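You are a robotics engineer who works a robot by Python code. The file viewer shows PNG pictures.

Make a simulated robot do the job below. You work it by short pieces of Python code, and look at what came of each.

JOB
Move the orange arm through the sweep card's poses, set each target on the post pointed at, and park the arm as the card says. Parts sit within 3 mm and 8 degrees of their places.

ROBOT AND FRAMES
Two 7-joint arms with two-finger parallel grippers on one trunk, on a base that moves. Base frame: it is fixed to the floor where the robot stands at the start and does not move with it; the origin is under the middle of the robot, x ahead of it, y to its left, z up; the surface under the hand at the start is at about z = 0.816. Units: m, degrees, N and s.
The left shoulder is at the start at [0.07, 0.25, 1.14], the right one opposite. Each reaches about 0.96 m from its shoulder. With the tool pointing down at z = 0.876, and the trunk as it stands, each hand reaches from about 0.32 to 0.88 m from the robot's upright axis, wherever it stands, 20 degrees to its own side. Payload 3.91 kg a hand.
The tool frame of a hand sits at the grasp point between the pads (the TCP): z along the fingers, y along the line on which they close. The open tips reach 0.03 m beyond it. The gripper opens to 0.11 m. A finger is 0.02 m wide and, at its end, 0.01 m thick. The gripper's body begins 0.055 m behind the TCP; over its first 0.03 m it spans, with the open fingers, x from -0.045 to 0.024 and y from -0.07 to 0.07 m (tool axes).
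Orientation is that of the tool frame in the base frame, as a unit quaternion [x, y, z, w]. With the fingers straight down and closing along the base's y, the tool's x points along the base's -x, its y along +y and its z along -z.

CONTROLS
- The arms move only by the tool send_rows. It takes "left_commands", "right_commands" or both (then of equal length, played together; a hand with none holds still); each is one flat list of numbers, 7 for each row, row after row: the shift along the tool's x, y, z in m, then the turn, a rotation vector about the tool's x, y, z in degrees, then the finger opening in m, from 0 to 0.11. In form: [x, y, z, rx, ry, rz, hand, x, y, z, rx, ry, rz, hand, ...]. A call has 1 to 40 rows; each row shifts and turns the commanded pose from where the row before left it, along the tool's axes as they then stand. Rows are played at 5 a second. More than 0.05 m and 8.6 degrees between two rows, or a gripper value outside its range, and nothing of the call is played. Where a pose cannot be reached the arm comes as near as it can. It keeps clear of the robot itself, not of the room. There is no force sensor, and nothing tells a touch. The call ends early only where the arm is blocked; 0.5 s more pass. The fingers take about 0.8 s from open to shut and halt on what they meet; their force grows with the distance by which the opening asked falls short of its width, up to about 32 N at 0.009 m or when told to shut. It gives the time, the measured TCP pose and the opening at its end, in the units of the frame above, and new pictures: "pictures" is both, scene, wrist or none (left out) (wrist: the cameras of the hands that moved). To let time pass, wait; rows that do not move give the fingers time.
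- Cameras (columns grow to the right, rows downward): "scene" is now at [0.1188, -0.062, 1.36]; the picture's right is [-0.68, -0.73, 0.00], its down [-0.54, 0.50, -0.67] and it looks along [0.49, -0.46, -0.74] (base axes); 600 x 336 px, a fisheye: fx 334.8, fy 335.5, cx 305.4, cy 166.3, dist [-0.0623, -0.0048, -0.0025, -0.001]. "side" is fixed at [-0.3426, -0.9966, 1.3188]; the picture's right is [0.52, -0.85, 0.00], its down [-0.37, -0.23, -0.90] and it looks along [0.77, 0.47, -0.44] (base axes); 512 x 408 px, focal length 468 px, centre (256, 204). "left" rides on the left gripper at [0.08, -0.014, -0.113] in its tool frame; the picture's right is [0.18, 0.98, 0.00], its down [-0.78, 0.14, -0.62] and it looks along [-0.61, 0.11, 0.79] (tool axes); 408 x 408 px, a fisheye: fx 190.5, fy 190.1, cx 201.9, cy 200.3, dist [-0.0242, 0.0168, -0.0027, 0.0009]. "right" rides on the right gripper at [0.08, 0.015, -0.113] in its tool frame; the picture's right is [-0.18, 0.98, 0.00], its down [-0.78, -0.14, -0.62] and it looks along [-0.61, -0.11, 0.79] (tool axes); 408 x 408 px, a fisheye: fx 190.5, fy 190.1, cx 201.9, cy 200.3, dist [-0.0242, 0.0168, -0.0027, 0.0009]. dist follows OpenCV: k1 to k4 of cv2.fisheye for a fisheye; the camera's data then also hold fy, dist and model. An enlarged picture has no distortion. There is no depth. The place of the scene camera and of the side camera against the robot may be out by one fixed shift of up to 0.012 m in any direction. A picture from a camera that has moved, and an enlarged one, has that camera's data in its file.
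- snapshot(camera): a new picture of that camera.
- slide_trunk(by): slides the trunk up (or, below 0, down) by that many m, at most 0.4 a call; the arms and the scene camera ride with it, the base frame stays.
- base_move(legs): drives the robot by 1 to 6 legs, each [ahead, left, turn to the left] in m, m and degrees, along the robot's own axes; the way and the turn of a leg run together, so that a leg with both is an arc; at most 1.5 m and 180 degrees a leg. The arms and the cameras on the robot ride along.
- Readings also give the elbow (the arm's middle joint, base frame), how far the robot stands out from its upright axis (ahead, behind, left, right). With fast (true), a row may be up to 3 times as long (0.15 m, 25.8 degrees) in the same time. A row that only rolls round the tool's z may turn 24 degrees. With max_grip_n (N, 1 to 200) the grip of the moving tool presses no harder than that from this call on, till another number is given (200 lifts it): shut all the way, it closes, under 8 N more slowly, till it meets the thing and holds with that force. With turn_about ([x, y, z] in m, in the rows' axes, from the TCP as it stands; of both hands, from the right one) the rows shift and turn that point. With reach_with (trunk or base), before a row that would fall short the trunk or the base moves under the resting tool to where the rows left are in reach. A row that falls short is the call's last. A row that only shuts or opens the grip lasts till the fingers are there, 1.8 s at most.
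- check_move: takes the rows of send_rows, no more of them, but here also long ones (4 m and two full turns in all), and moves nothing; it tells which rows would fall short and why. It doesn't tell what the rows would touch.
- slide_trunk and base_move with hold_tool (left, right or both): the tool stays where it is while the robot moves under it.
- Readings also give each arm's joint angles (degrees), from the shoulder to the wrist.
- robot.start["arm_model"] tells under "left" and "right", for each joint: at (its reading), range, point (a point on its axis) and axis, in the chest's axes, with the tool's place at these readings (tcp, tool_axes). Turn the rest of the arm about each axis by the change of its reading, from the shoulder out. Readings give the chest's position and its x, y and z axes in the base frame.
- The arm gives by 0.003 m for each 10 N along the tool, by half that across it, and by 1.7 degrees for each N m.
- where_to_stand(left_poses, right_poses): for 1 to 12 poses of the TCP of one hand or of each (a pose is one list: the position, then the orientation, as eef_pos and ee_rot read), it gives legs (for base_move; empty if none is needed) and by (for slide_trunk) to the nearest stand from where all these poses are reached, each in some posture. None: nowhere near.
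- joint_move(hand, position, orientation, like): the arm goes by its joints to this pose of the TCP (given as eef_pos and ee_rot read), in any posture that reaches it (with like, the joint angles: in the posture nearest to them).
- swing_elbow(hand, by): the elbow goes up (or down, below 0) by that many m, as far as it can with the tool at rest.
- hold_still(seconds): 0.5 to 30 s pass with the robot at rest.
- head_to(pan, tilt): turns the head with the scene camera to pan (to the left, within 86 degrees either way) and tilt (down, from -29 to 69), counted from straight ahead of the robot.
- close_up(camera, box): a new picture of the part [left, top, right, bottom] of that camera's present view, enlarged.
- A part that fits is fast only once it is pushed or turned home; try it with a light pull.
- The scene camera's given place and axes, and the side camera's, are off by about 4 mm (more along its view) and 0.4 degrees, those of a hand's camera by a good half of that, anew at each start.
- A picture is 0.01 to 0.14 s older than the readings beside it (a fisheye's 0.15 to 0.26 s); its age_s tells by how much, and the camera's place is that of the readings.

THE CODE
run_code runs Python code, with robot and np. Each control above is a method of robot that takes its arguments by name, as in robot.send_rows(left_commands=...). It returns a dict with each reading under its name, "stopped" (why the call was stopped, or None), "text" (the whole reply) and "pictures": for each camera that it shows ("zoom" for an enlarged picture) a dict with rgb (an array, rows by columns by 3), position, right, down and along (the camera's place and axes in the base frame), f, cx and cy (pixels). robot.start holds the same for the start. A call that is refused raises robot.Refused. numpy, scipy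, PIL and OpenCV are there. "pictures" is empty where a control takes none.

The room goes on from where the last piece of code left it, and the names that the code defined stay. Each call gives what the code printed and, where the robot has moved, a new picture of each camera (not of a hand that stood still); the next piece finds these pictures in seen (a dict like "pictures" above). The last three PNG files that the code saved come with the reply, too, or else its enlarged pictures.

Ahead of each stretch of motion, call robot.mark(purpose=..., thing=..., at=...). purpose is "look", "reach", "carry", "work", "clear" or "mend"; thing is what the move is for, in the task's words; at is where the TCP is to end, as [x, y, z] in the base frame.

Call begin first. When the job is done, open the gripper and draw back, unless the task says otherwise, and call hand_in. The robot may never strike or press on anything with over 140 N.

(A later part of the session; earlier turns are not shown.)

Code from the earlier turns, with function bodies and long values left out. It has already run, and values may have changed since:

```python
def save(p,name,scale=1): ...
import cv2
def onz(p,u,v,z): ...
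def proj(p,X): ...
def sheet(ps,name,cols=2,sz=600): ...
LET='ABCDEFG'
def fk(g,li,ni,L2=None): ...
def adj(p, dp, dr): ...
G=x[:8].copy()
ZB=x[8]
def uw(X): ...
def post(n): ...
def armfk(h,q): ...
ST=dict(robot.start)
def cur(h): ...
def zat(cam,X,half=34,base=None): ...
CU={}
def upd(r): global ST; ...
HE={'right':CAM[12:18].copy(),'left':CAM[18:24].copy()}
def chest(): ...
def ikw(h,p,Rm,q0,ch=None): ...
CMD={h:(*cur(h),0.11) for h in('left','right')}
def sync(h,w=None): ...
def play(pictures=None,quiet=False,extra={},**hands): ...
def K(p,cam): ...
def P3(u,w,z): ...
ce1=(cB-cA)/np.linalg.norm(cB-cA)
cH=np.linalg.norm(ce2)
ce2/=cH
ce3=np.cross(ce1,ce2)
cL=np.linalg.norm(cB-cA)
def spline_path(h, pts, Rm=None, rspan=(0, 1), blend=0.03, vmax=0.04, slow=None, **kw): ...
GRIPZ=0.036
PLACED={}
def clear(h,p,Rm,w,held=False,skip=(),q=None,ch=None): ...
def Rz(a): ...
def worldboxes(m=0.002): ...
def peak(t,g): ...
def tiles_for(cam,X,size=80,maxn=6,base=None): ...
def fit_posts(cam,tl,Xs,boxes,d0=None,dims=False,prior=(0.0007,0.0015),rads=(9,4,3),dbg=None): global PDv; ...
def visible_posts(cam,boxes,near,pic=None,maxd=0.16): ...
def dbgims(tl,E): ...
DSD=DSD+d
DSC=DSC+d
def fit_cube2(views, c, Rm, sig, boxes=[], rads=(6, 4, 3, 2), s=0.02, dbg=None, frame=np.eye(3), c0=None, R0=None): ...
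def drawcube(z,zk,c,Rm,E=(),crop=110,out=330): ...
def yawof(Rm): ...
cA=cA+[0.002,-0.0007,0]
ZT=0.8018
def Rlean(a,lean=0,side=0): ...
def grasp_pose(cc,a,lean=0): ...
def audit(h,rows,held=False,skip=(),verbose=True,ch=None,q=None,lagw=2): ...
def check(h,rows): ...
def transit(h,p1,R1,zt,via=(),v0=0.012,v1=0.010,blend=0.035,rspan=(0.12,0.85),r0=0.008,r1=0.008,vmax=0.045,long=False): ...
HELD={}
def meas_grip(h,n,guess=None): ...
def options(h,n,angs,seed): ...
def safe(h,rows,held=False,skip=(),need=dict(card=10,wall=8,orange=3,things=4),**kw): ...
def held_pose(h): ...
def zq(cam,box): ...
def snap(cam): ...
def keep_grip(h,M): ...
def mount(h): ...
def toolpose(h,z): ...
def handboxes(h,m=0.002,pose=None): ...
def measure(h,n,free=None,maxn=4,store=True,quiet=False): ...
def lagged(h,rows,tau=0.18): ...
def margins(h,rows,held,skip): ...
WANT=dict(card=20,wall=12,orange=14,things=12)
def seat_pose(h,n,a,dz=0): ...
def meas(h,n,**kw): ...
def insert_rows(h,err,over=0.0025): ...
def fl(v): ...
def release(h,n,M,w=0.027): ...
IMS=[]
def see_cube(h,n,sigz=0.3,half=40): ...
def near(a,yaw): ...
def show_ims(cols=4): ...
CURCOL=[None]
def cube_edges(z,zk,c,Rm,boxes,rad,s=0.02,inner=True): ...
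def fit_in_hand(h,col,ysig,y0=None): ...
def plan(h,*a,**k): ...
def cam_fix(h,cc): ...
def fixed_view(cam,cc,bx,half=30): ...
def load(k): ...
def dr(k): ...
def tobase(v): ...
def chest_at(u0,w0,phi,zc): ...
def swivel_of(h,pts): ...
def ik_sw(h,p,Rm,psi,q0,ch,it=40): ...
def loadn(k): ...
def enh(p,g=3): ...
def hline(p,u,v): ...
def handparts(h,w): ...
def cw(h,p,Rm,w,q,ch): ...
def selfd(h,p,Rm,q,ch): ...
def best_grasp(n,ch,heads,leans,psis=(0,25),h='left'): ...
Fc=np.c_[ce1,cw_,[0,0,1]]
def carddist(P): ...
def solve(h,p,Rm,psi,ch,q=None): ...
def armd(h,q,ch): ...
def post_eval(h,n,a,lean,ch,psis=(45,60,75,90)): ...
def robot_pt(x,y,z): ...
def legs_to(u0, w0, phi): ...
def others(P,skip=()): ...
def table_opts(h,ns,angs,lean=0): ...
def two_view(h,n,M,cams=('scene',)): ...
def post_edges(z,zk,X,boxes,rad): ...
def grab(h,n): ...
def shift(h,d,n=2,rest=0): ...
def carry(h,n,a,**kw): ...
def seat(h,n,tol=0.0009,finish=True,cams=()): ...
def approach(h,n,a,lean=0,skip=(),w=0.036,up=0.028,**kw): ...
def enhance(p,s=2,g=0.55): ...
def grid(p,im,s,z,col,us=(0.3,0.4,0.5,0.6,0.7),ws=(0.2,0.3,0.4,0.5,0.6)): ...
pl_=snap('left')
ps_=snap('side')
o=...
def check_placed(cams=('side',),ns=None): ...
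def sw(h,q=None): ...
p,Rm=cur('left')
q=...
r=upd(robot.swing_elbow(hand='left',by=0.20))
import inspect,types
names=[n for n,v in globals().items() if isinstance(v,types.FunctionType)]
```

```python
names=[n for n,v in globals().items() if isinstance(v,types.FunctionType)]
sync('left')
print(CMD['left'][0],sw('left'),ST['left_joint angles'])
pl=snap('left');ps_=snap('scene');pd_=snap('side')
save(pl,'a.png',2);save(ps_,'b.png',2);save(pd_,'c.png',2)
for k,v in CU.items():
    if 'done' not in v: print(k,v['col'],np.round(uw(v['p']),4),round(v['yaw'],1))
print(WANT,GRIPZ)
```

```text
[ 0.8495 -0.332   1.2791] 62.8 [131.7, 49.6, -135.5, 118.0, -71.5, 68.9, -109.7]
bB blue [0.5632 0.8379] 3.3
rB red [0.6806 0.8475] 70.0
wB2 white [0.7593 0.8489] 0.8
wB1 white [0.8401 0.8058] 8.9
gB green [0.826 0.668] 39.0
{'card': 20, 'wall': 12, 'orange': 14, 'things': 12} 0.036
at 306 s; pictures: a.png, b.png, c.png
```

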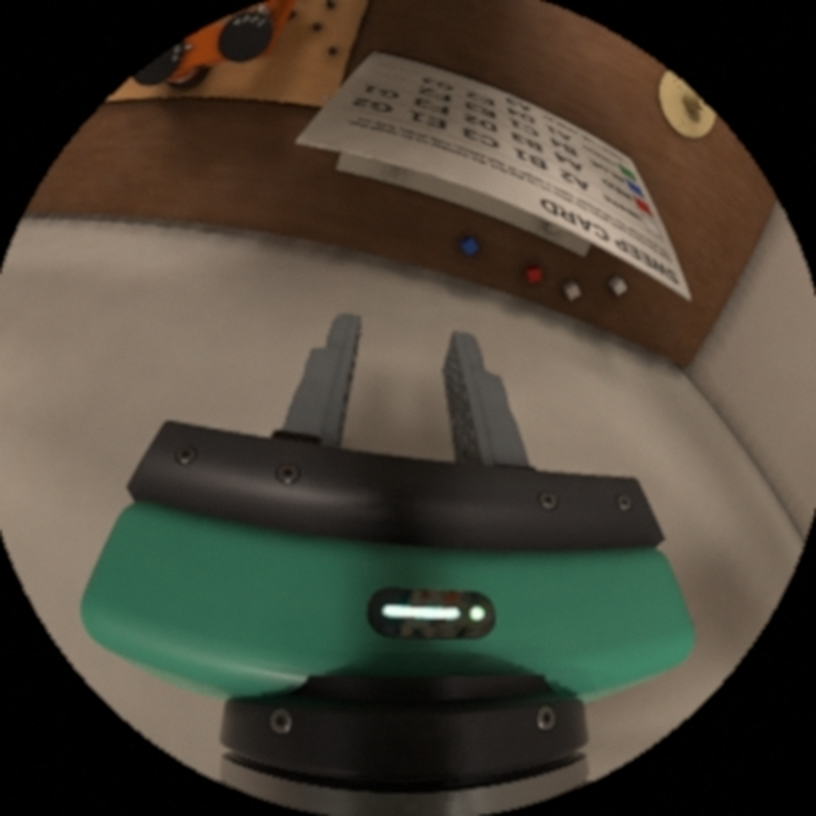

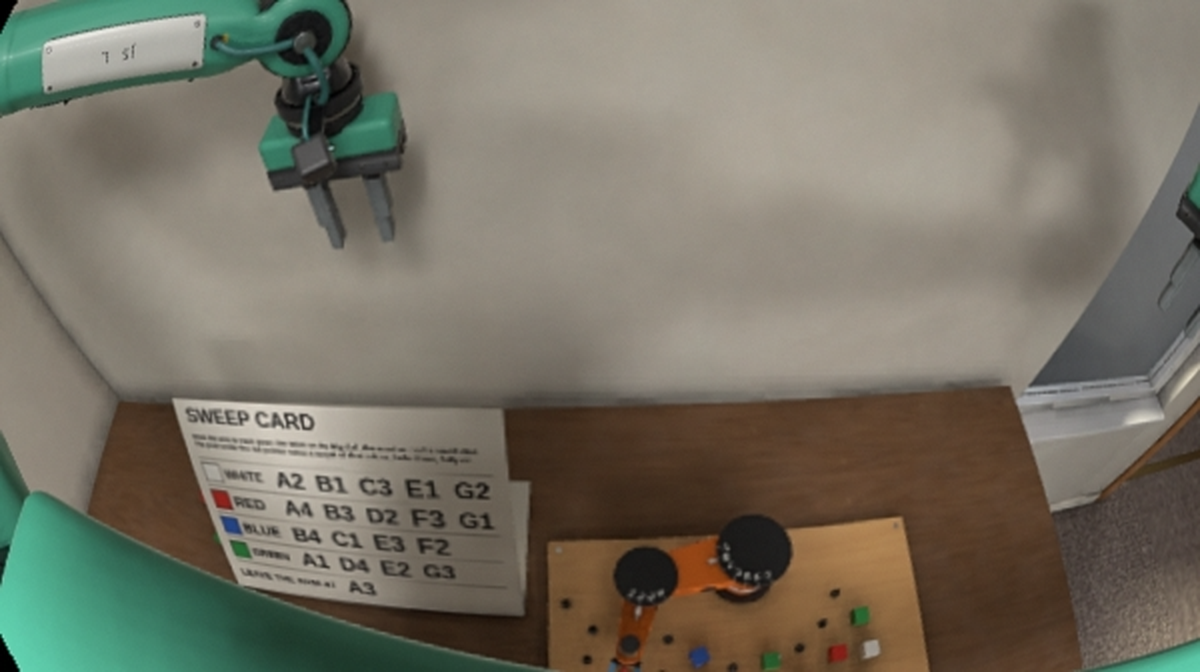

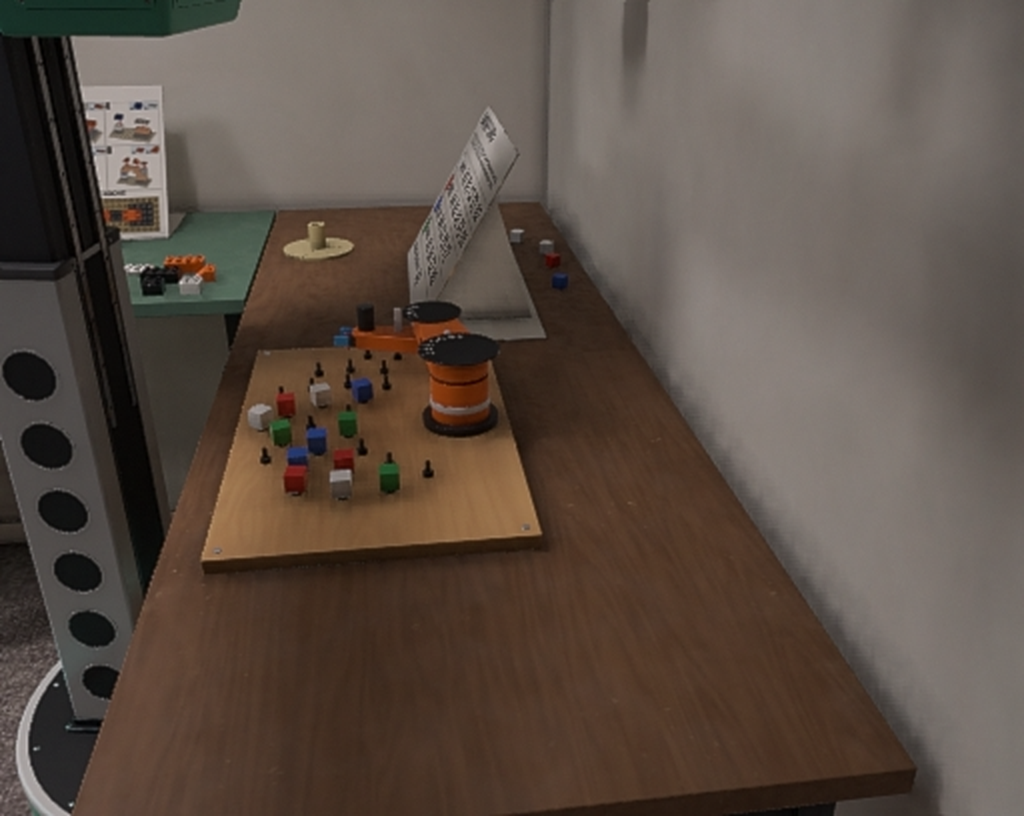

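```python
z=zq('scene',[75,225,135,285]);save(z,'a.png',2);zk=K(z,'scene');print(z['rgb'].shape)
Zs=z
```

```text
(600, 600, 3)
at 306 s; pictures: a.png
```

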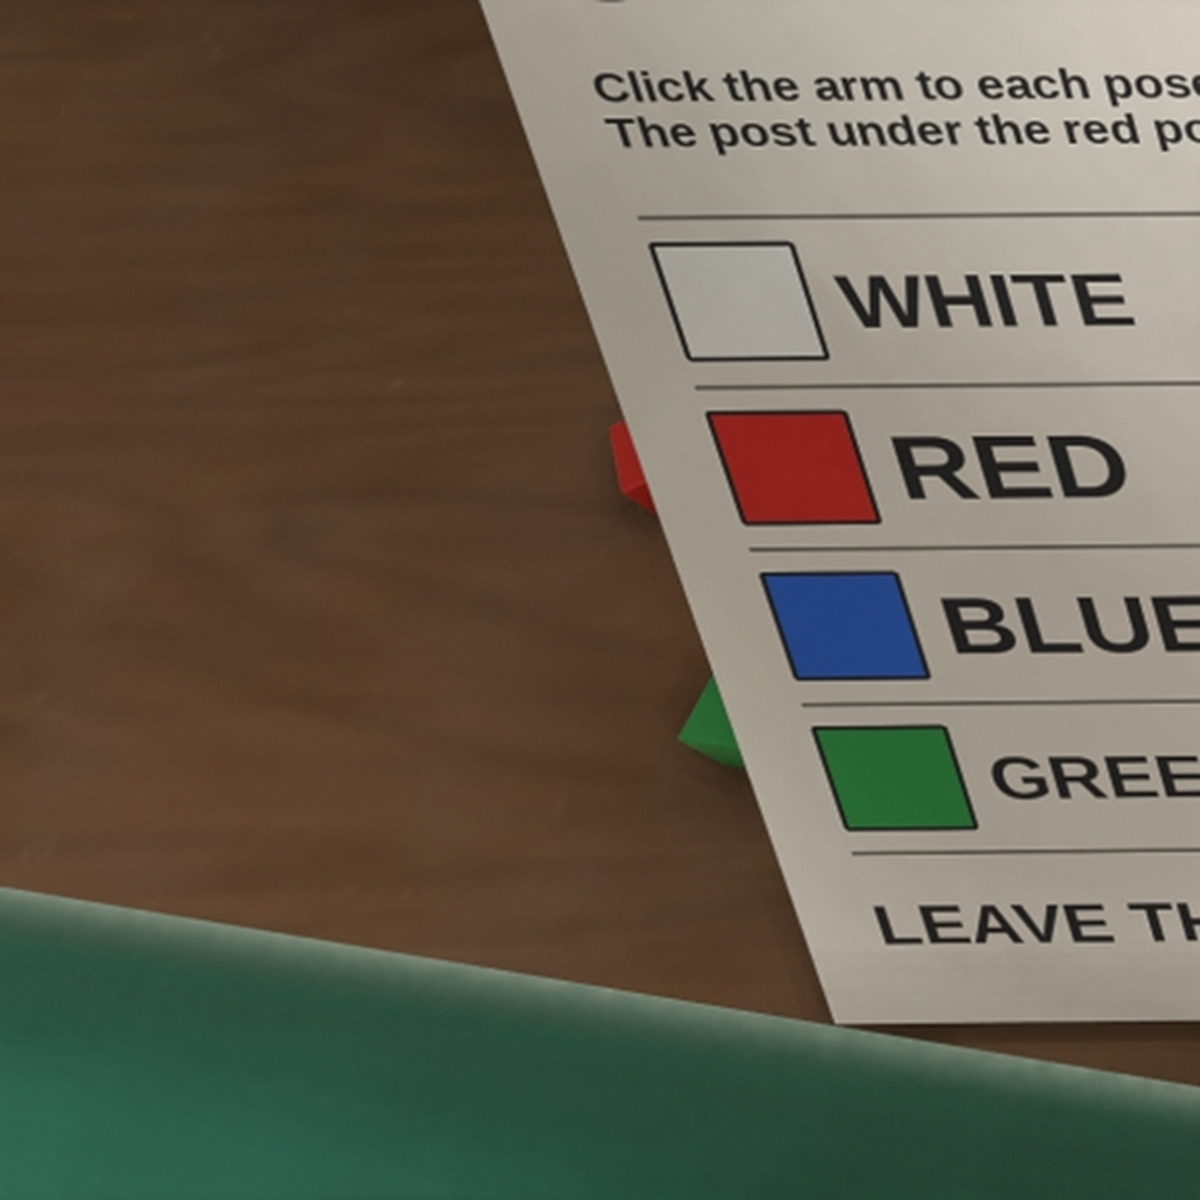

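```python
for nm,px in dict(r1=(609,428),r2=(622,491),r3=(647,483),g1=(678,740),g2=(712,680),g3=(735,744)).items():
    print(nm,uw(onz(zk,px[0]/2,px[1]/2,ZT+0.02)).round(4))
for nm,px in dict(r=(655,513),g=(722,765)).items():
    print(nm,uw(onz(zk,px[0]/2,px[1]/2,ZT)).round(4))
print(uw(cA),cL,cH,ce1,ce2,ce3)
```

```text
r1 [0.8621 0.7313]
r2 [0.8522 0.715 ]
r3 [0.8469 0.7168]
g1 [0.8138 0.654 ]
g2 [0.8115 0.6678]
g3 [0.8001 0.6526]
r [0.8564 0.717 ]
g [0.8149 0.6543]
[0.3431 0.5868] 0.42311818679891317 0.30268093589929457 [0.787 0.617 0.   ] [ 0.3018 -0.3849  0.8722] [ 0.5381 -0.6864 -0.4891]
at 306 s; pictures: none, as the robot has not moved
```

```python
import dis
def gl(code):
    s={i.argval for i in dis.get_instructions(code) if i.opname=='LOAD_GLOBAL'}
    for c in code.co_consts:
        if isinstance(c,types.CodeType): s|=gl(c)
    return s
FN=[a for a,b in list(globals().items()) if isinstance(b,types.FunctionType) and b.__globals__ is globals()]
for tgt in ['names','n','z','zk','k','v','pl','ps_','pd_','nm','px','Zs','e']:
    print(tgt,[f for f in FN if tgt in gl(globals()[f].__code__)])
```

```text
names ['collect', 'others', 'visible_posts', 'fixed_view', 'check_placed']
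n []
z []
zk []
k []
v []
pl []
ps_ []
pd_ []
nm []
px []
Zs []
e []
at 306 s; pictures: none, as the robot has not moved
```

```python
names=[l+str(i) for l in LET for i in range(1,5)]
CU['rX']=dict(col='red',p=P3(0.8486,0.7284,ZT+0.01),yaw=70.7)
CU['gB'].update(p=P3(0.8026,0.6626,ZT+0.01),yaw=31.8)
print({n:uw(post(n)).round(3).tolist() for n in ['A1','A2','A3','A4','B1','B2','B3','B4','C1','C2','C3']})
print('knob',uw(fk(G,1,1,0.084)),'elbow',uw(fk(G,1,1,0)),'base',uw(G[:2]))
ch=chest()
def gopts(n,heads,leans,psis):
    for a in heads:
        for lean in leans:
            p,Rm=grasp_pose(CU[n]['p'],a,lean);c=clear('left',p,Rm,0.036,skip=(n,));o=[];q=None
            for psi in psis:
                q=solve('left',p,Rm,psi,ch,q)
                o.append((psi,None) if q is None else (psi,armd('left',q,ch),int(q[2]),int(q[5]),int(q[6])))
            print(n,round(a),lean,{k:round(v*1e3) for k,v in c.items() if k!='orange'},o)
gopts('wB1',[188.9],[0],[45,60,75])
gopts('rX',[160.7,250.7],[0,10],[45,60,75])
gopts('gB',[211.8],[25,30,35],[45,60,75])
gopts('gB',[31.8],[-15,-10,-5],[45,60,75])
```

```text
{'A1': [0.288, 0.597], 'A2': [0.256, 0.561], 'A3': [0.212, 0.543], 'A4': [0.165, 0.545], 'B1': [0.264, 0.522], 'B2': [0.222, 0.5], 'B3': [0.174, 0.498], 'B4': [0.13, 0.516], 'C1': [0.215, 0.461], 'C2': [0.168, 0.454], 'C3': [0.123, 0.469]}
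knob [0.2148 0.5252] elbow [0.193  0.6063] base [0.0649 0.6287]
wB1 189 0 {'card': 55, 'wall': 44, 'things': 33} [(45, (33, 71), -113, 36, -120), (60, (32, 69), -84, 44, -118), (75, (31, 69), -56, 52, -118)]
rX 161 0 {'card': 11, 'wall': 135, 'things': 41} [(45, (39, 142), -102, 33, -140), (60, (40, 143), -61, 42, -141), (75, (40, 144), -31, 51, -143)]
rX 161 10 {'card': 11, 'wall': 147, 'things': 40} [(45, (9, 165), -96, 26, -117), (60, (9, 167), -50, 35, -125), (75, (12, 170), -23, 44, -132)]
rX 251 0 {'card': 29, 'wall': 106, 'things': 36} [(45, (40, 142), -102, 33, -51), (60, (40, 143), -61, 42, -51), (75, (40, 144), -31, 51, -53)]
rX 251 10 {'card': 22, 'wall': 93, 'things': 34} [(45, (5, 115), -110, 40, -36), (60, (4, 116), -72, 49, -39), (75, (6, 118), -41, 58, -43)]
gB 212 25 {'card': -23, 'wall': 193, 'things': 41} [(45, (-1, 212), -107, 52, -28), (60, (-2, 209), -63, 59, -39), (75, (-3, 208), -32, 65, -50)]
gB 212 30 {'card': -29, 'wall': 194, 'things': 41} [(45, (-3, 216), -109, 58, -24), (60, (-3, 212), -68, 64, -35), (75, (-3, 210), -37, 69, -46)]
gB 212 35 {'card': -35, 'wall': 195, 'things': 41} [(45, (-11, 220), -111, 63, -20), (60, (-10, 215), -73, 69, -31), (75, (-6, 213), -42, 73, -43)]
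gB 32 -15 {'card': -3, 'wall': 191, 'things': 41} [(45, (-2, 205), -101, 42, 140), (60, (-2, 203), -51, 50, 128), (75, (-2, 204), -23, 58, 118)]
gB 32 -10 {'card': -3, 'wall': 190, 'things': 41} [(45, (0, 201), -97, 38, 131), (60, (3, 201), -46, 46, 121), (75, (8, 203), -20, 55, 112)]
gB 32 -5 {'card': -3, 'wall': 189, 'things': 42} [(45, (12, 199), -93, 34, 121), (60, (14, 201), -42, 44, 113), (75, (13, 203), -17, 53, 105)]
at 306 s; pictures: none, as the robot has not moved
```

```python
gopts('gB',[211.8],[-20,-25,-30,-35],[60,75])
gopts('gB',[31.8],[0,5,10,15],[60,75])
gopts('rX',[160.7,250.7],[-5,-10],[60,75])
def popts(n,leans,heads=range(100,460,15),placed=()):
    add=[m for m in placed if m not in PLACED]
    for m in add: PLACED[m]=dict(yaw=20)
    try:
        for lean in leans:
            o=[]
            for a in heads:
                p,Rm=grasp_pose(np.r_[post(n),ZB+0.016],a,lean);c=clear('left',p,Rm,0.027,skip=(n,))
                m=min(c.values())
                if m>0.003: o.append((a,round(m*1e3),min(c,key=c.get)[0]))
            print(n,lean,o)
    finally:
        for m in add: PLACED.pop(m)
R6=['A1','A2','A4','B1','B3','C1']
for n in R6: popts(n,[-8,0,8] if n!='A1' else [-25,0,5,10],placed=[m for m in R6 if m!=n])
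```

```text
gB 212 -20 {'card': -2, 'wall': 182, 'things': 34} [(60, (60, 193), -36, 46, -114), (75, (60, 195), -14, 56, -111)]
gB 212 -25 {'card': 6, 'wall': 181, 'things': 32} [(60, (73, 188), -37, 50, -121), (75, (73, 189), -16, 59, -118)]
gB 212 -30 {'card': 20, 'wall': 179, 'things': 31} [(60, (87, 183), -40, 55, -128), (75, (88, 185), -18, 62, -124)]
gB 212 -35 {'card': 26, 'wall': 178, 'things': 29} [(60, (101, 180), -42, 60, -134), (75, (101, 181), -21, 67, -129)]
gB 32 0 {'card': -3, 'wall': 188, 'things': 41} [(60, (18, 201), -39, 42, 104), (75, (16, 204), -15, 52, 98)]
gB 32 5 {'card': 0, 'wall': 186, 'things': 39} [(60, (16, 203), -36, 41, 94), (75, (15, 206), -14, 51, 90)]
gB 32 10 {'card': 8, 'wall': 185, 'things': 37} [(60, (28, 208), -35, 42, 83), (75, (29, 209), -13, 52, 82)]
gB 32 15 {'card': 17, 'wall': 183, 'things': 35} [(60, (45, 201), -35, 43, 74), (75, (45, 201), -13, 53, 75)]
rX 161 -5 {'card': 14, 'wall': 125, 'things': 39} [(60, (50, 131), -66, 47, -147), (75, (50, 132), -36, 56, -148)]
rX 161 -10 {'card': 18, 'wall': 116, 'things': 36} [(60, (57, 113), -70, 52, -152), (75, (57, 113), -41, 60, -152)]
rX 251 -5 {'card': 38, 'wall': 113, 'things': 36} [(60, (54, 158), -55, 40, -58), (75, (54, 157), -27, 49, -59)]
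rX 251 -10 {'card': 45, 'wall': 121, 'things': 36} [(60, (66, 162), -49, 38, -67), (75, (66, 162), -24, 47, -67)]
A1 -25 [(265, 10, 't'), (280, 10, 't'), (295, 7, 't'), (310, 4, 'o')]
A1 0 [(100, 5, 'c'), (115, 8, 'o'), (130, 8, 'o'), (145, 8, 'o'), (160, 8, 'o'), (175, 8, 'o'), (190, 19, 'o'), (205, 19, 't'), (220, 14, 't'), (235, 10, 't'), (250, 5, 'c'), (265, 7, 'c'), (280, 5, 'c'), (295, 8, 'o'), (310, 8, 'o'), (355, 8, 'o'), (370, 19, 'o'), (385, 19, 't'), (400, 14, 't'), (415, 10, 't'), (430, 5, 'c'), (445, 7, 'c')]
A1 5 [(100, 5, 'c'), (115, 8, 't'), (130, 7, 'o'), (145, 5, 'o'), (160, 5, 'o'), (175, 5, 'o'), (190, 12, 'o'), (205, 19, 't'), (220, 13, 't'), (235, 9, 't'), (250, 5, 'c'), (265, 8, 'c'), (280, 5, 'o'), (310, 6, 'o'), (370, 23, 'c'), (385, 19, 't'), (400, 14, 't'), (415, 4, 'c'), (445, 6, 'c')]
A1 10 [(100, 9, 'c'), (115, 8, 't'), (130, 7, 'o'), (190, 4, 'o'), (205, 15, 'o'), (220, 12, 't'), (235, 8, 't'), (250, 8, 't'), (310, 4, 'o'), (370, 13, 'c'), (385, 19, 't'), (400, 7, 'c'), (430, 3, 'c'), (445, 7, 'c')]
A2 -8 [(145, 3, 'o'), (160, 4, 'o'), (175, 3, 't'), (190, 4, 't'), (205, 6, 't'), (220, 3, 't'), (235, 4, 't'), (250, 6, 'o'), (370, 4, 'o'), (385, 4, 'o')]
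A2 0 [(160, 4, 'o'), (175, 4, 't'), (190, 4, 't'), (205, 6, 't'), (220, 4, 't'), (235, 4, 't'), (250, 3, 'o'), (340, 4, 'o'), (355, 4, 't'), (370, 4, 't'), (385, 6, 't'), (400, 4, 't'), (415, 4, 't'), (430, 3, 'o')]
A2 8 [(190, 4, 'o'), (205, 4, 'o'), (325, 3, 'o'), (340, 4, 'o'), (355, 3, 't'), (370, 4, 't'), (385, 6, 't'), (400, 3, 't'), (415, 4, 't'), (430, 6, 'o')]
A4 -8 [(355, 5, 'o'), (370, 7, 'o'), (385, 4, 'o')]
A4 0 [(190, 7, 'o'), (370, 7, 'o')]
A4 8 [(175, 5, 'o'), (190, 7, 'o'), (205, 4, 'o')]
B1 -8 [(160, 3, 'o'), (175, 3, 't'), (190, 4, 't'), (205, 5, 't'), (220, 3, 't'), (235, 4, 't'), (400, 3, 't')]
B1 0 [(175, 4, 't'), (190, 4, 't'), (205, 6, 't'), (220, 4, 't'), (235, 4, 'o'), (355, 4, 't'), (370, 4, 't'), (385, 6, 't'), (400, 4, 't'), (415, 4, 'o')]
B1 8 [(220, 3, 't'), (340, 3, 'o'), (355, 3, 't'), (370, 4, 't'), (385, 5, 't'), (400, 3, 't'), (415, 4, 't')]
B3 -8 [(190, 4, 'o'), (355, 7, 'o'), (370, 12, 't'), (385, 13, 't'), (400, 11, 't'), (415, 8, 'o')]
B3 0 [(175, 4, 'o'), (190, 10, 'o'), (205, 9, 'o'), (220, 9, 'o'), (235, 5, 'o'), (355, 4, 'o'), (370, 10, 'o'), (385, 9, 'o'), (400, 9, 'o'), (415, 5, 'o')]
B3 8 [(175, 7, 'o'), (190, 12, 't'), (205, 13, 't'), (220, 11, 't'), (235, 8, 'o'), (370, 4, 'o')]
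C1 -8 [(115, 5, 'o'), (130, 7, 'o'), (280, 6, 'o'), (295, 11, 'o'), (310, 11, 'o'), (325, 7, 'o'), (340, 5, 'o')]
C1 0 [(100, 4, 'o'), (115, 11, 'o'), (130, 11, 'o'), (145, 6, 'o'), (160, 4, 'o'), (280, 4, 'o'), (295, 11, 'o'), (310, 11, 'o'), (325, 6, 'o'), (340, 4, 'o')]
C1 8 [(100, 6, 'o'), (115, 11, 'o'), (130, 11, 'o'), (145, 7, 'o'), (160, 5, 'o'), (295, 5, 'o'), (310, 7, 'o')]
at 306 s; pictures: none, as the robot has not moved
```

```python
def simq(h,rows,q=None):
    q=np.array(ST[h+'_joint angles']) if q is None else q;Q=[]
    for p,Rm,w in rows:
        q,e,el=ikw(h,p,Rm,q);Q.append(q)
    return np.array(Q)
def report(h,rows,held=False,skip=(),q=None,step=3):
    Q=simq(h,rows,q);ch=chest()
    for i in sorted(set(list(range(0,len(rows),step))+[len(rows)-1])):
        p,Rm,w=rows[i];c=clear(h,p,Rm,0.02 if held else w,held,skip);
        print(i,uw(p).round(3),round(p[2],3),'hd',round(np.degrees(np.arctan2(Rm[1,0],Rm[0,0]))%360),'hand',[round(v*1e3) for v in c.values()],'arm',armd(h,Q[i],ch),'self',round(selfd(h,p,Rm,Q[i],ch)*1e3),'sw',sw(h,Q[i]),Q[i].round(0).astype(int))
    return Q[-1]
c=CU['wB1'];a=near(189,c['yaw']);pg,Rg=grasp_pose(c['p'],a,0);c.update(a=a,lean=0);pp=pg+[0,0,0.028]
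rows=spline_path('left',[P3(0.86,0.795,1.17),pp+[0,0,0.05],pp],Rg,rspan=(0.02,0.7),blend=[0.15,0.03],vmax=0.045,slow=[(pp,0.0,0.014)],ramp=2.0)
print(margins('left',rows,False,('wB1',)));qe=report('left',rows,False,('wB1',));check('left',rows)
```

```text
({'card': 7, 'wall': 44, 'orange': 425, 'things': 37}, np.float64(0.00018604822221591209))
0 [0.459 0.796] 1.275 hd 135 hand [182, 74, 428, 1000] arm (356, 65) self 250 sw 63.4 [ 132   51 -136  118  -72   69 -111]
3 [0.577 0.796] 1.244 hd 147 hand [150, 71, 477, 1000] arm (325, 63) self 279 sw 71.0 [ 137   68 -145  117  -80   74 -113]
6 [0.701 0.795] 1.212 hd 164 hand [116, 65, 554, 1000] arm (293, 65) self 342 sw 83.6 [ 139   86 -146  110  -89   83 -112]
9 [0.814 0.796] 1.155 hd 181 hand [84, 56, 628, 1000] arm (239, 70) self 404 sw 85.7 [ 137   94 -146   97  -94   81 -113]
12 [0.85  0.801] 1.036 hd 189 hand [75, 49, 596, 1000] arm (133, 69) self 399 sw 61.2 [ 111   84 -146   86  -84   56 -111]
15 [0.841 0.806] 0.912 hd 189 hand [18, 44, 547, 69] arm (44, 69) self 375 sw 37.9 [  86   68 -144   73  -67   35 -118]
18 [0.84  0.806] 0.866 hd 189 hand [41, 44, 537, 37] arm (37, 69) self 366 sw 32.8 [  76   64 -140   66  -59   31 -123]
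every row is in reach
at 306 s; pictures: scene, side
```

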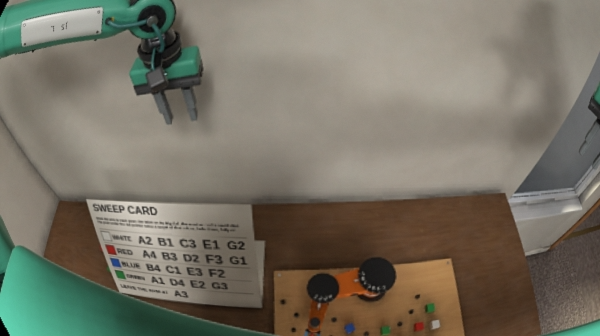

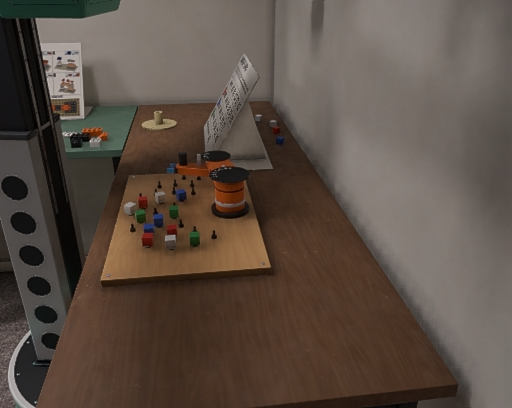

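```python
for uo,z1 in[(0.885,0.905),(0.895,0.90),(0.90,0.89)]:
    rows=spline_path('left',[P3(0.64,0.805,1.14),P3(uo,0.805,1.11),P3(uo,0.805,z1),pp],Rg,rspan=(0.02,0.6),blend=[0.12,0.12,0.04],vmax=0.045,slow=[(pp,0.0,0.014)],ramp=2.0)
    print(uo,z1,len(rows),margins('left',rows,False,('wB1',)))
rows=spline_path('left',[P3(0.64,0.805,1.14),P3(0.895,0.805,1.11),P3(0.895,0.805,0.90),pp],Rg,rspan=(0.02,0.6),blend=[0.12,0.12,0.04],vmax=0.045,slow=[(pp,0.0,0.014)],ramp=2.0)
qe=report('left',rows,False,('wB1',),step=2);check('left',rows)
```

```text
0.885 0.905 19 ({'card': 19, 'wall': 44, 'orange': 423, 'things': 37}, np.float64(0.0001966940982900951))
0.895 0.9 19 ({'card': 27, 'wall': 44, 'orange': 423, 'things': 37}, np.float64(0.00018952780973880597))
0.9 0.89 20 ({'card': 32, 'wall': 44, 'orange': 423, 'things': 37}, np.float64(0.00019224268343015052))
0 [0.458 0.797] 1.27 hd 135 hand [177, 73, 424, 1000] arm (350, 65) self 250 sw 63.1 [ 131   51 -137  118  -73   68 -111]
2 [0.525 0.8  ] 1.222 hd 143 hand [131, 68, 429, 1000] arm (303, 60) self 265 sw 64.8 [ 130   59 -143  118  -80   67 -109]
4 [0.6   0.803] 1.175 hd 156 hand [86, 63, 457, 1000] arm (256, 56) self 295 sw 68.2 [ 128   69 -146  114  -86   67 -105]
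6 [0.682 0.804] 1.142 hd 170 hand [56, 53, 512, 1000] arm (225, 55) self 340 sw 72.3 [ 126   79 -146  108  -90   69 -103]
8 [0.769 0.805] 1.125 hd 183 hand [43, 46, 577, 1000] arm (209, 58) self 398 sw 75.7 [ 127   87 -146  100  -91   71 -104]
10 [0.853 0.805] 1.097 hd 189 hand [96, 45, 629, 1000] arm (191, 65) self 406 sw 73.2 [ 124   89 -146   88  -89   68 -111]
12 [0.894 0.805] 1.022 hd 189 hand [77, 45, 630, 1000] arm (144, 71) self 396 sw 55.6 [ 107   81 -146   77  -77   53 -121]
14 [0.895 0.805] 0.933 hd 189 hand [33, 45, 602, 1000] arm (95, 66) self 380 sw 37.9 [  87   71 -145   67  -60   39 -129]
16 [0.858 0.806] 0.877 hd 189 hand [37, 44, 556, 46] arm (52, 67) self 368 sw 31.3 [  78   65 -143   65  -55   32 -127]
18 [0.84  0.806] 0.866 hd 189 hand [41, 44, 537, 37] arm (37, 68) self 364 sw 30.2 [  77   63 -144   66  -56   30 -124]
every row is in reach
at 306 s; pictures: scene, side
```

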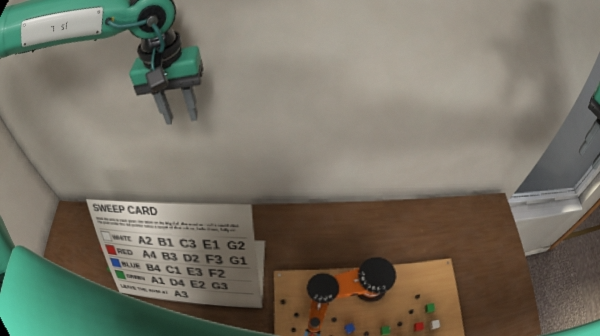

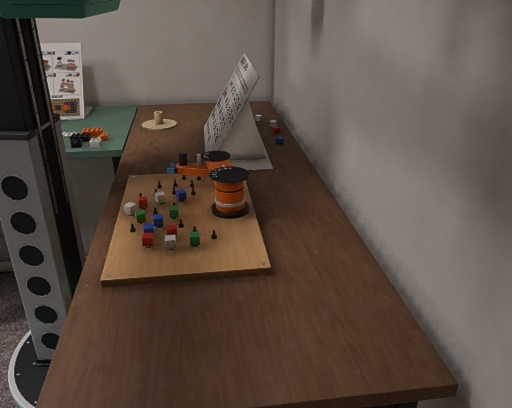

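```python
r1=spline_path('left',[P3(0.64,0.805,1.15),P3(0.895,0.805,1.12),P3(0.897,0.805,1.04)],Rg,rspan=(0.02,0.85),blend=[0.12,0.07],vmax=0.042,ramp=2.5)
print(len(r1),margins('left',r1,False,()))
worst=1e3
for psi in(90,110,130):
    q=None;o=[]
    for p,Rm,w in r1[::2]+[r1[-1]]:
        q2=solve('left',p,Rm,psi,chest(),q)
        if q2 is not None: q=q2;o.append(armd('left',q,chest()))
        else: o.append(None)
    print(psi,o);worst=min([worst]+[min(x) for x in o if x])
assert worst>25
robot.mark(purpose='reach',thing='white target beyond the card',at=fl(pg))
Q=simq('left',r1);play(left=r1+[r1[-1]]);print('predicted',Q[-1].round(0),sw('left',Q[-1]),'actual',sw('left'),ST['chest position'])
```

```text
15 ({'card': 51, 'wall': 45, 'orange': 424, 'things': 1000}, np.float64(0.00014546356256069424))
90 [(340, 66), (311, 61), (271, 57), (239, 55), (222, 57), (215, 63), (190, 70), (160, 72), (160, 72)]
110 [(224, 66), (223, 61), (231, 57), (214, 56), (203, 59), (207, 65), (191, 70), (160, 69), (160, 69)]
130 [None, None, None, None, None, (180, 71), (168, 65), (142, 63), (142, 63)]
left 16 rows; t 310.2 pos [ 1.2058 -0.0527  1.0386] err mm [ 1.7 -1.1 -1.4] rot err [-0.12  0.11  0.04] w 0.0358 q [  93.   86. -124.   78.  -83.   59. -120.]
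predicted [ 111.   83. -146.   78.  -79.   56. -120.] 59.5 actual 64.4 [0.3692, -0.0288, 1.4244]
at 310 s; pictures: scene, left, side
```

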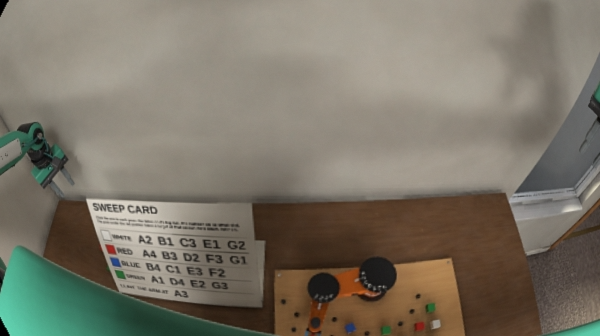

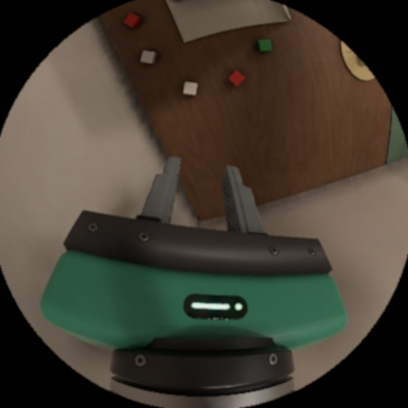

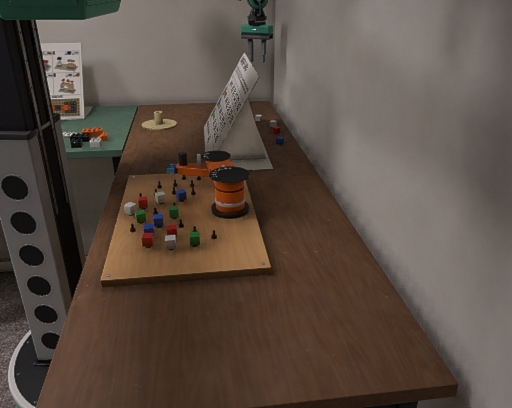

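```python
IMS.clear()
for n in['wB1','rX','gB','wB2','rB']:
    CURCOL[0]=CU[n]['col']
    try:
        f,z=see_cube('left',n,half=22)
        print(n,uw(f[0]).round(4))
        if n in('rX','gB') and f[3]>40: CU[n]['p']=np.r_[f[0][:2],ZT+0.01];CU[n]['yaw']=yawof(f[1])
    except Exception as ex: print(n,ex)
show_ims(3)
z=zq('left',[150,0,310,100]);zk=K(z,'left');im=z['rgb'].copy()
for X in [cA+ce1*cL,cA+ce1*cL+ce2*0.1,cA+Fc@[cL,0.191,0],cA+Fc@[0.342,0.18,0],cA+Fc@[0.342,0.0,0]]:
    c=proj(zk,X)[0];cv2.circle(im,(int(c[0]),int(c[1])),4,(255,255,0),1)
save(dict(rgb=im),'b.png',2)
```

```text
wB1 seen d mm [1.7 0.  0. ] yaw 9.5 was 8.9 [  0.09 122.     1.  ]
wB1 [0.8413 0.8069]
  rX seen d mm [ 0.1  0.4 -0.1] yaw 70.2 was 70.7 [  0.44 112.     0.97]
rX [0.8489 0.7282]
  gB seen d mm [ 0.3  0.1 -0. ] yaw 31.5 was 31.8 [  0.22 119.     0.95]
gB [0.8029 0.6627]
  wB2 seen d mm [ 0.3 -1.   0.1] yaw 1.5 was 0.8 [  0.39 135.     1.  ]
wB2 [0.7589 0.8499]
  rB seen d mm [-0.7 -1.6  0. ] yaw 70.1 was 70.0 [ 0.32 62.    1.  ]
rB [0.6791 0.8482]
at 310 s; pictures: a.png, b.png
```

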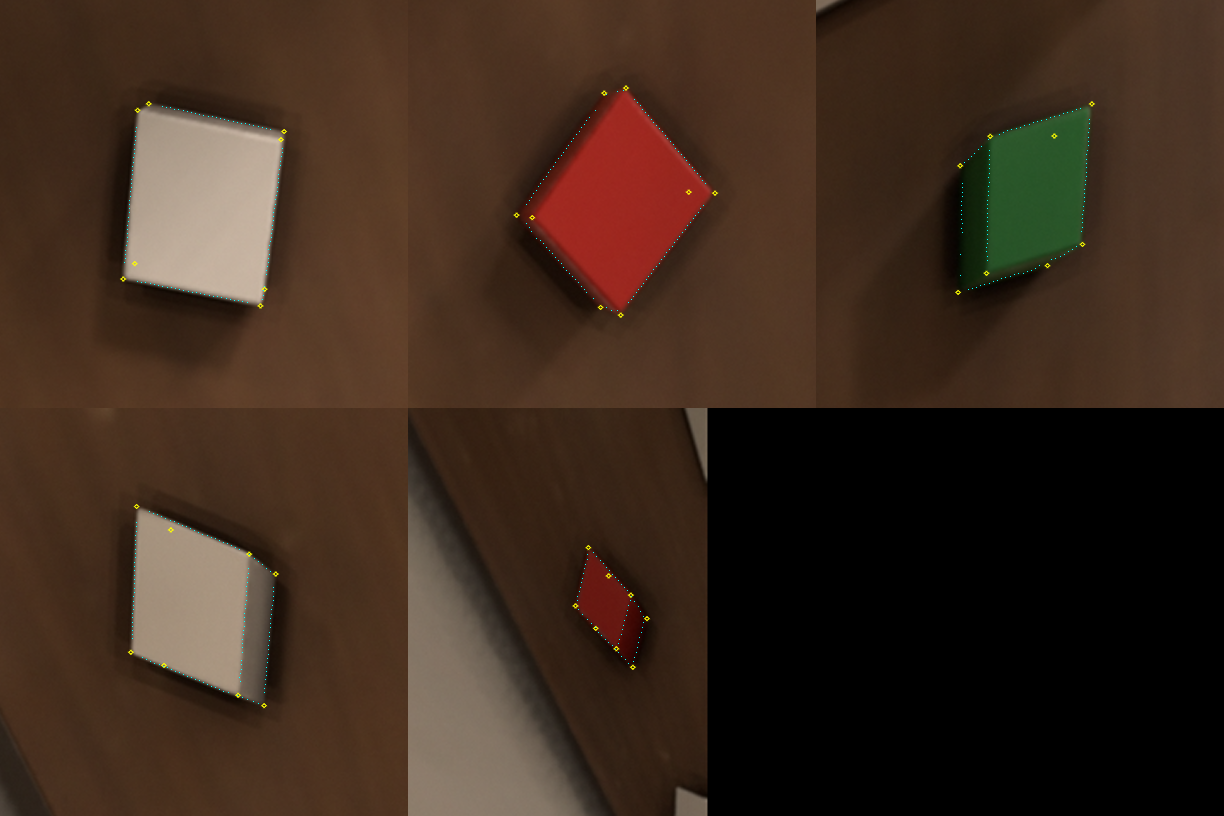

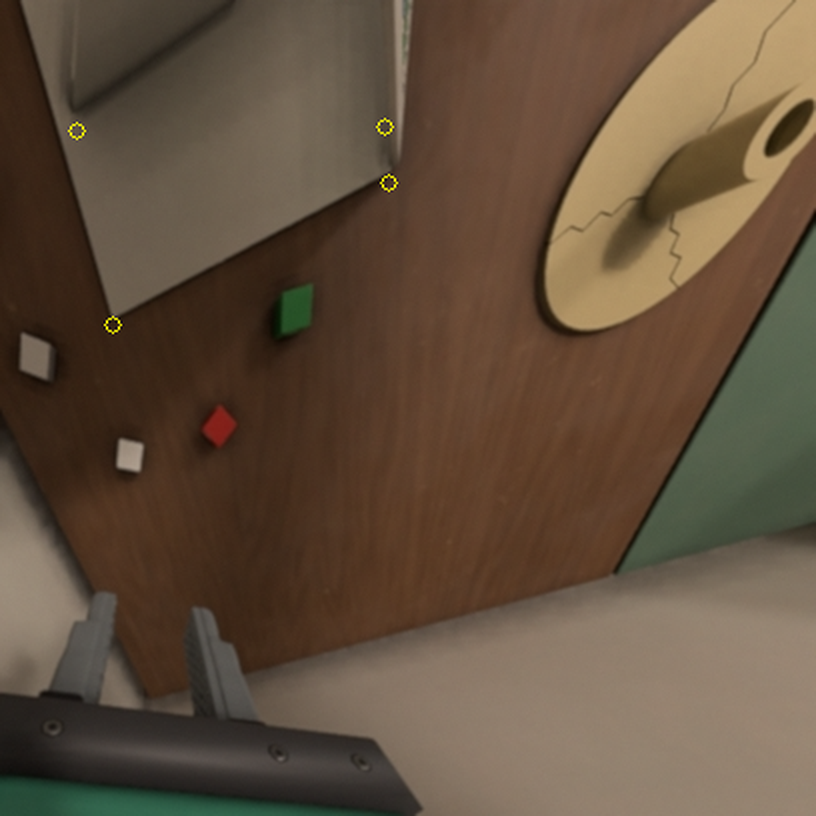

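```python
def robust(h,rows,psis,step=2):
    out={}
    for psi in psis:
        q=None;o=[]
        for p,Rm,w in rows[::step]+[rows[-1]]:
            q2=solve(h,p,Rm,psi,chest(),q if q is not None else np.array(ST[h+'_joint angles']))
            if q2 is not None: q=q2;o.append(armd(h,q,chest()))
        out[psi]=(np.min(o,0).tolist() if o else None,len(o))
    return out
CU['wB1'].update(p=P3(0.8413,0.8069,ZT+0.01),yaw=9.5)
c=CU['wB1'];a=near(189,c['yaw']);pg,Rg=grasp_pose(c['p'],a,0);c.update(a=a,lean=0);pp=pg+[0,0,0.028]
rows=spline_path('left',[P3(0.9,0.806,0.89),pp],Rg,blend=0.04,vmax=0.04,slow=[(pp,0.0,0.014)],ramp=2.0)
m,e=margins('left',rows,False,('wB1',));rb=robust('left',rows,(45,65,85,100));print(len(rows),m,rb)
assert m['card']>=22 and all(v[0] is None or min(v[0])>20 for v in rb.values())
Q=simq('left',rows);play(left=rows+[rows[-1]]*2);print('predicted',Q[-1].round(0),sw('left',Q[-1]),'actual',sw('left'),ST['chest position'])
IMS.clear();CURCOL[0]='white';f,z=see_cube('left','wB1');show_ims(1)
```

```text
8 {'card': 34, 'wall': 43, 'orange': 539, 'things': 38} {45: ([41, 67], 4), 65: ([41, 66], 5), 85: ([37, 67], 5), 100: ([31, 66], 5)}
left 10 rows; t 312.3 pos [ 1.1602 -0.0881  0.8649] err mm [-2.1  0.4 -0.9] rot err [ 0.11  0.01 -0.1 ] w 0.0358 q [  66.   68. -122.   67.  -73.   37. -117.]
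predicted [  71.   66. -131.   66.  -68.   35. -118.] 39.3 actual 43.8 [0.3694, -0.0297, 1.4256]
  wB1 seen d mm [-0.4  1.1  0.5] yaw 8.6 was 9.5 [  0.49 149.     0.89]
at 312 s; pictures: scene, left, side, a.png
```

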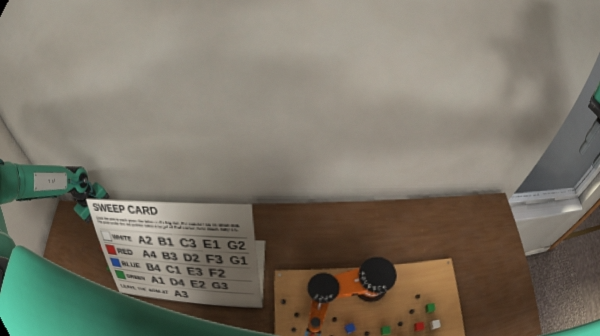

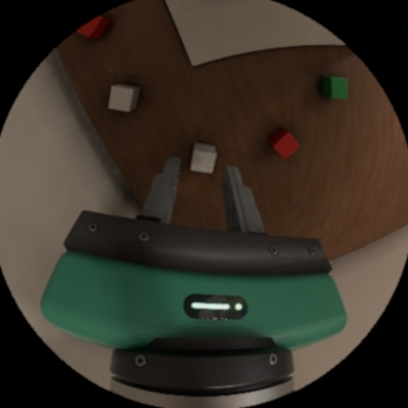

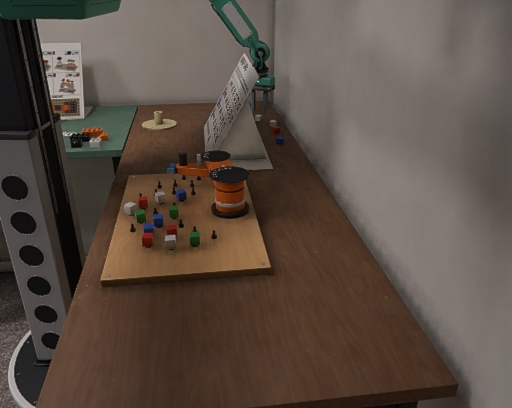

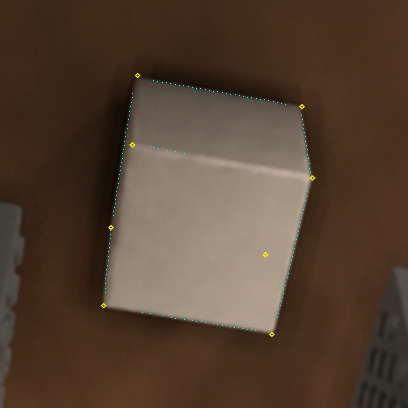

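```python
IMS.clear();grab('left','wB1');print(HELD['left']['c'],sw('left'))
show_ims(2)
h='left';H=HELD[h]
def cpath(n,a,pts,blend,rspan=(0.1,0.85),long=False,dz=0.0195,vmax=0.045):
    ph,Rh=seat_pose(h,n,a,dz);p0=CMD[h][0]
    return spline_path(h,[p0+[0,0,0.045]]+pts+[ph+[0,0,0.075],ph],Rh,rspan=rspan,blend=[0.025]+list(blend)+[0.04],vmax=vmax,slow=[(p0,0.004,0.012),(ph,0.002,0.009)],ramp=1.5,long=long)
rA=cpath('A2',205,[P3(0.91,0.80,0.91),P3(0.90,0.53,0.98),P3(0.36,0.47,0.98)],[0.05,0.15,0.08])
print('around',len(rA),margins(h,rA,True,('wB1','A2')));report(h,rA,True,('wB1','A2'))
rB_=cpath('A2',205,[P3(0.90,0.805,0.91),P3(0.88,0.76,1.16),P3(0.33,0.54,1.14)],[0.05,0.12,0.12])
print('over',len(rB_),margins(h,rB_,True,('wB1','A2')));report(h,rB_,True,('wB1','A2'))
```

```text
wB1 seen d mm [-0.4  1.1  0.6] yaw 8.6 was 9.5 [  0.51 150.     0.92]
left 6 rows; t 314.5 pos [ 1.1629 -0.0876  0.8365] err mm [ 1.  -0.2 -1.3] rot err [-0.01  0.11  0.09] w 0.0192 q [  61.   65. -120.   61.  -68.   35. -121.]
  in hand mm [ 0.2  -0.28 24.82] [  0.4  121.     0.99]
[ 0.0002 -0.0003  0.0248] 41.4
around 29 ({'card': 25, 'wall': 44, 'orange': 15, 'things': 21}, np.float64(0.0034651269696310293))
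0 [0.842 0.806] 0.843 hd 189 hand [52, 44, 535, 41] arm (37, 70) self 368 sw 42.0 [  62   65 -121   63  -70   35 -120]
3 [0.884 0.801] 0.9 hd 189 hand [30, 49, 584, 71] arm (79, 73) self 383 sw 46.0 [  68   73 -120   66  -71   41 -124]
6 [0.906 0.684] 0.94 hd 190 hand [72, 165, 593, 1000] arm (107, 190) self 407 sw 47.9 [  73   91 -123   86  -85   40 -117]
9 [0.868 0.564] 0.97 hd 193 hand [106, 285, 564, 1000] arm (176, 303) self 365 sw 47.2 [  70  108 -123  107 -102   39 -103]
12 [0.749 0.513] 0.98 hd 196 hand [121, 335, 459, 1000] arm (190, 345) self 241 sw 46.1 [  71  109 -129  126 -128   43  -71]
15 [0.616 0.498] 0.98 hd 200 hand [131, 350, 346, 1000] arm (201, 370) self 132 sw 45.0 [  77   91 -144  139 -150   53  -29]
18 [0.484 0.484] 0.98 hd 203 hand [142, 365, 238, 1000] arm (204, 219) self 41 sw 64.8 [  67   57 -138  143 -156   68   10]
21 [0.353 0.488] 0.975 hd 205 hand [133, 360, 116, 1000] arm (118, 148) self 17 sw 94.0 [  62   32 -124  136 -143   79   23]
24 [0.26  0.558] 0.936 hd 205 hand [90, 290, 24, 1000] arm (105, 129) self 111 sw 92.9 [  63   22 -117  118 -131   73   15]
27 [0.256 0.561] 0.882 hd 205 hand [75, 287, 15, 23] arm (80, 142) self 143 sw 92.9 [  59   20 -119  111 -135   69   13]
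28 [0.256 0.561] 0.878 hd 205 hand [73, 287, 15, 21] arm (78, 143) self 146 sw 92.9 [  59   20 -119  110 -135   68   13]
over 31 ({'card': 25, 'wall': 44, 'orange': 15, 'things': 21}, np.float64(0.05865276215295966))
0 [0.842 0.806] 0.843 hd 189 hand [52, 44, 535, 41] arm (37, 70) self 368 sw 42.0 [  62   65 -121   63  -70   35 -120]
3 [0.882 0.805] 0.904 hd 189 hand [29, 45, 583, 75] arm (78, 70) self 383 sw 46.7 [  69   73 -120   66  -72   42 -124]
6 [0.89  0.783] 1.031 hd 190 hand [79, 66, 625, 1000] arm (143, 90) self 406 sw 64.7 [  85   88 -117   83  -86   58 -116]
9 [0.839 0.746] 1.141 hd 192 hand [71, 103, 629, 1000] arm (223, 121) self 402 sw 81.6 [  94  100 -107  102  -94   77 -104]
12 [0.72  0.696] 1.154 hd 195 hand [58, 153, 529, 1000] arm (234, 164) self 290 sw 83.6 [  94  101 -107  123  -98   79  -81]
15 [0.597 0.647] 1.15 hd 198 hand [85, 202, 413, 1000] arm (235, 213) self 188 sw 82.3 [  92   92 -110  139 -104   79  -52]
18 [0.475 0.598] 1.145 hd 201 hand [123, 251, 308, 1000] arm (224, 240) self 102 sw 80.8 [  89   70 -111  143 -110   79  -17]
21 [0.354 0.555] 1.121 hd 204 hand [146, 294, 213, 1000] arm (227, 129) self 62 sw 86.1 [  81   39 -109  143 -115   82   14]
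24 [0.281 0.554] 1.015 hd 205 hand [108, 295, 87, 1000] arm (152, 115) self 86 sw 91.1 [  70   25 -114  130 -126   78   18]
27 [0.256 0.561] 0.91 hd 205 hand [85, 287, 15, 46] arm (91, 133) self 127 sw 92.3 [  61   21 -118  114 -133   71   14]
30 [0.256 0.561] 0.878 hd 205 hand [73, 287, 15, 21] arm (78, 141) self 146 sw 92.4 [  59   20 -120  110 -135   68   13]
at 315 s; pictures: scene, left, side, a.png
```

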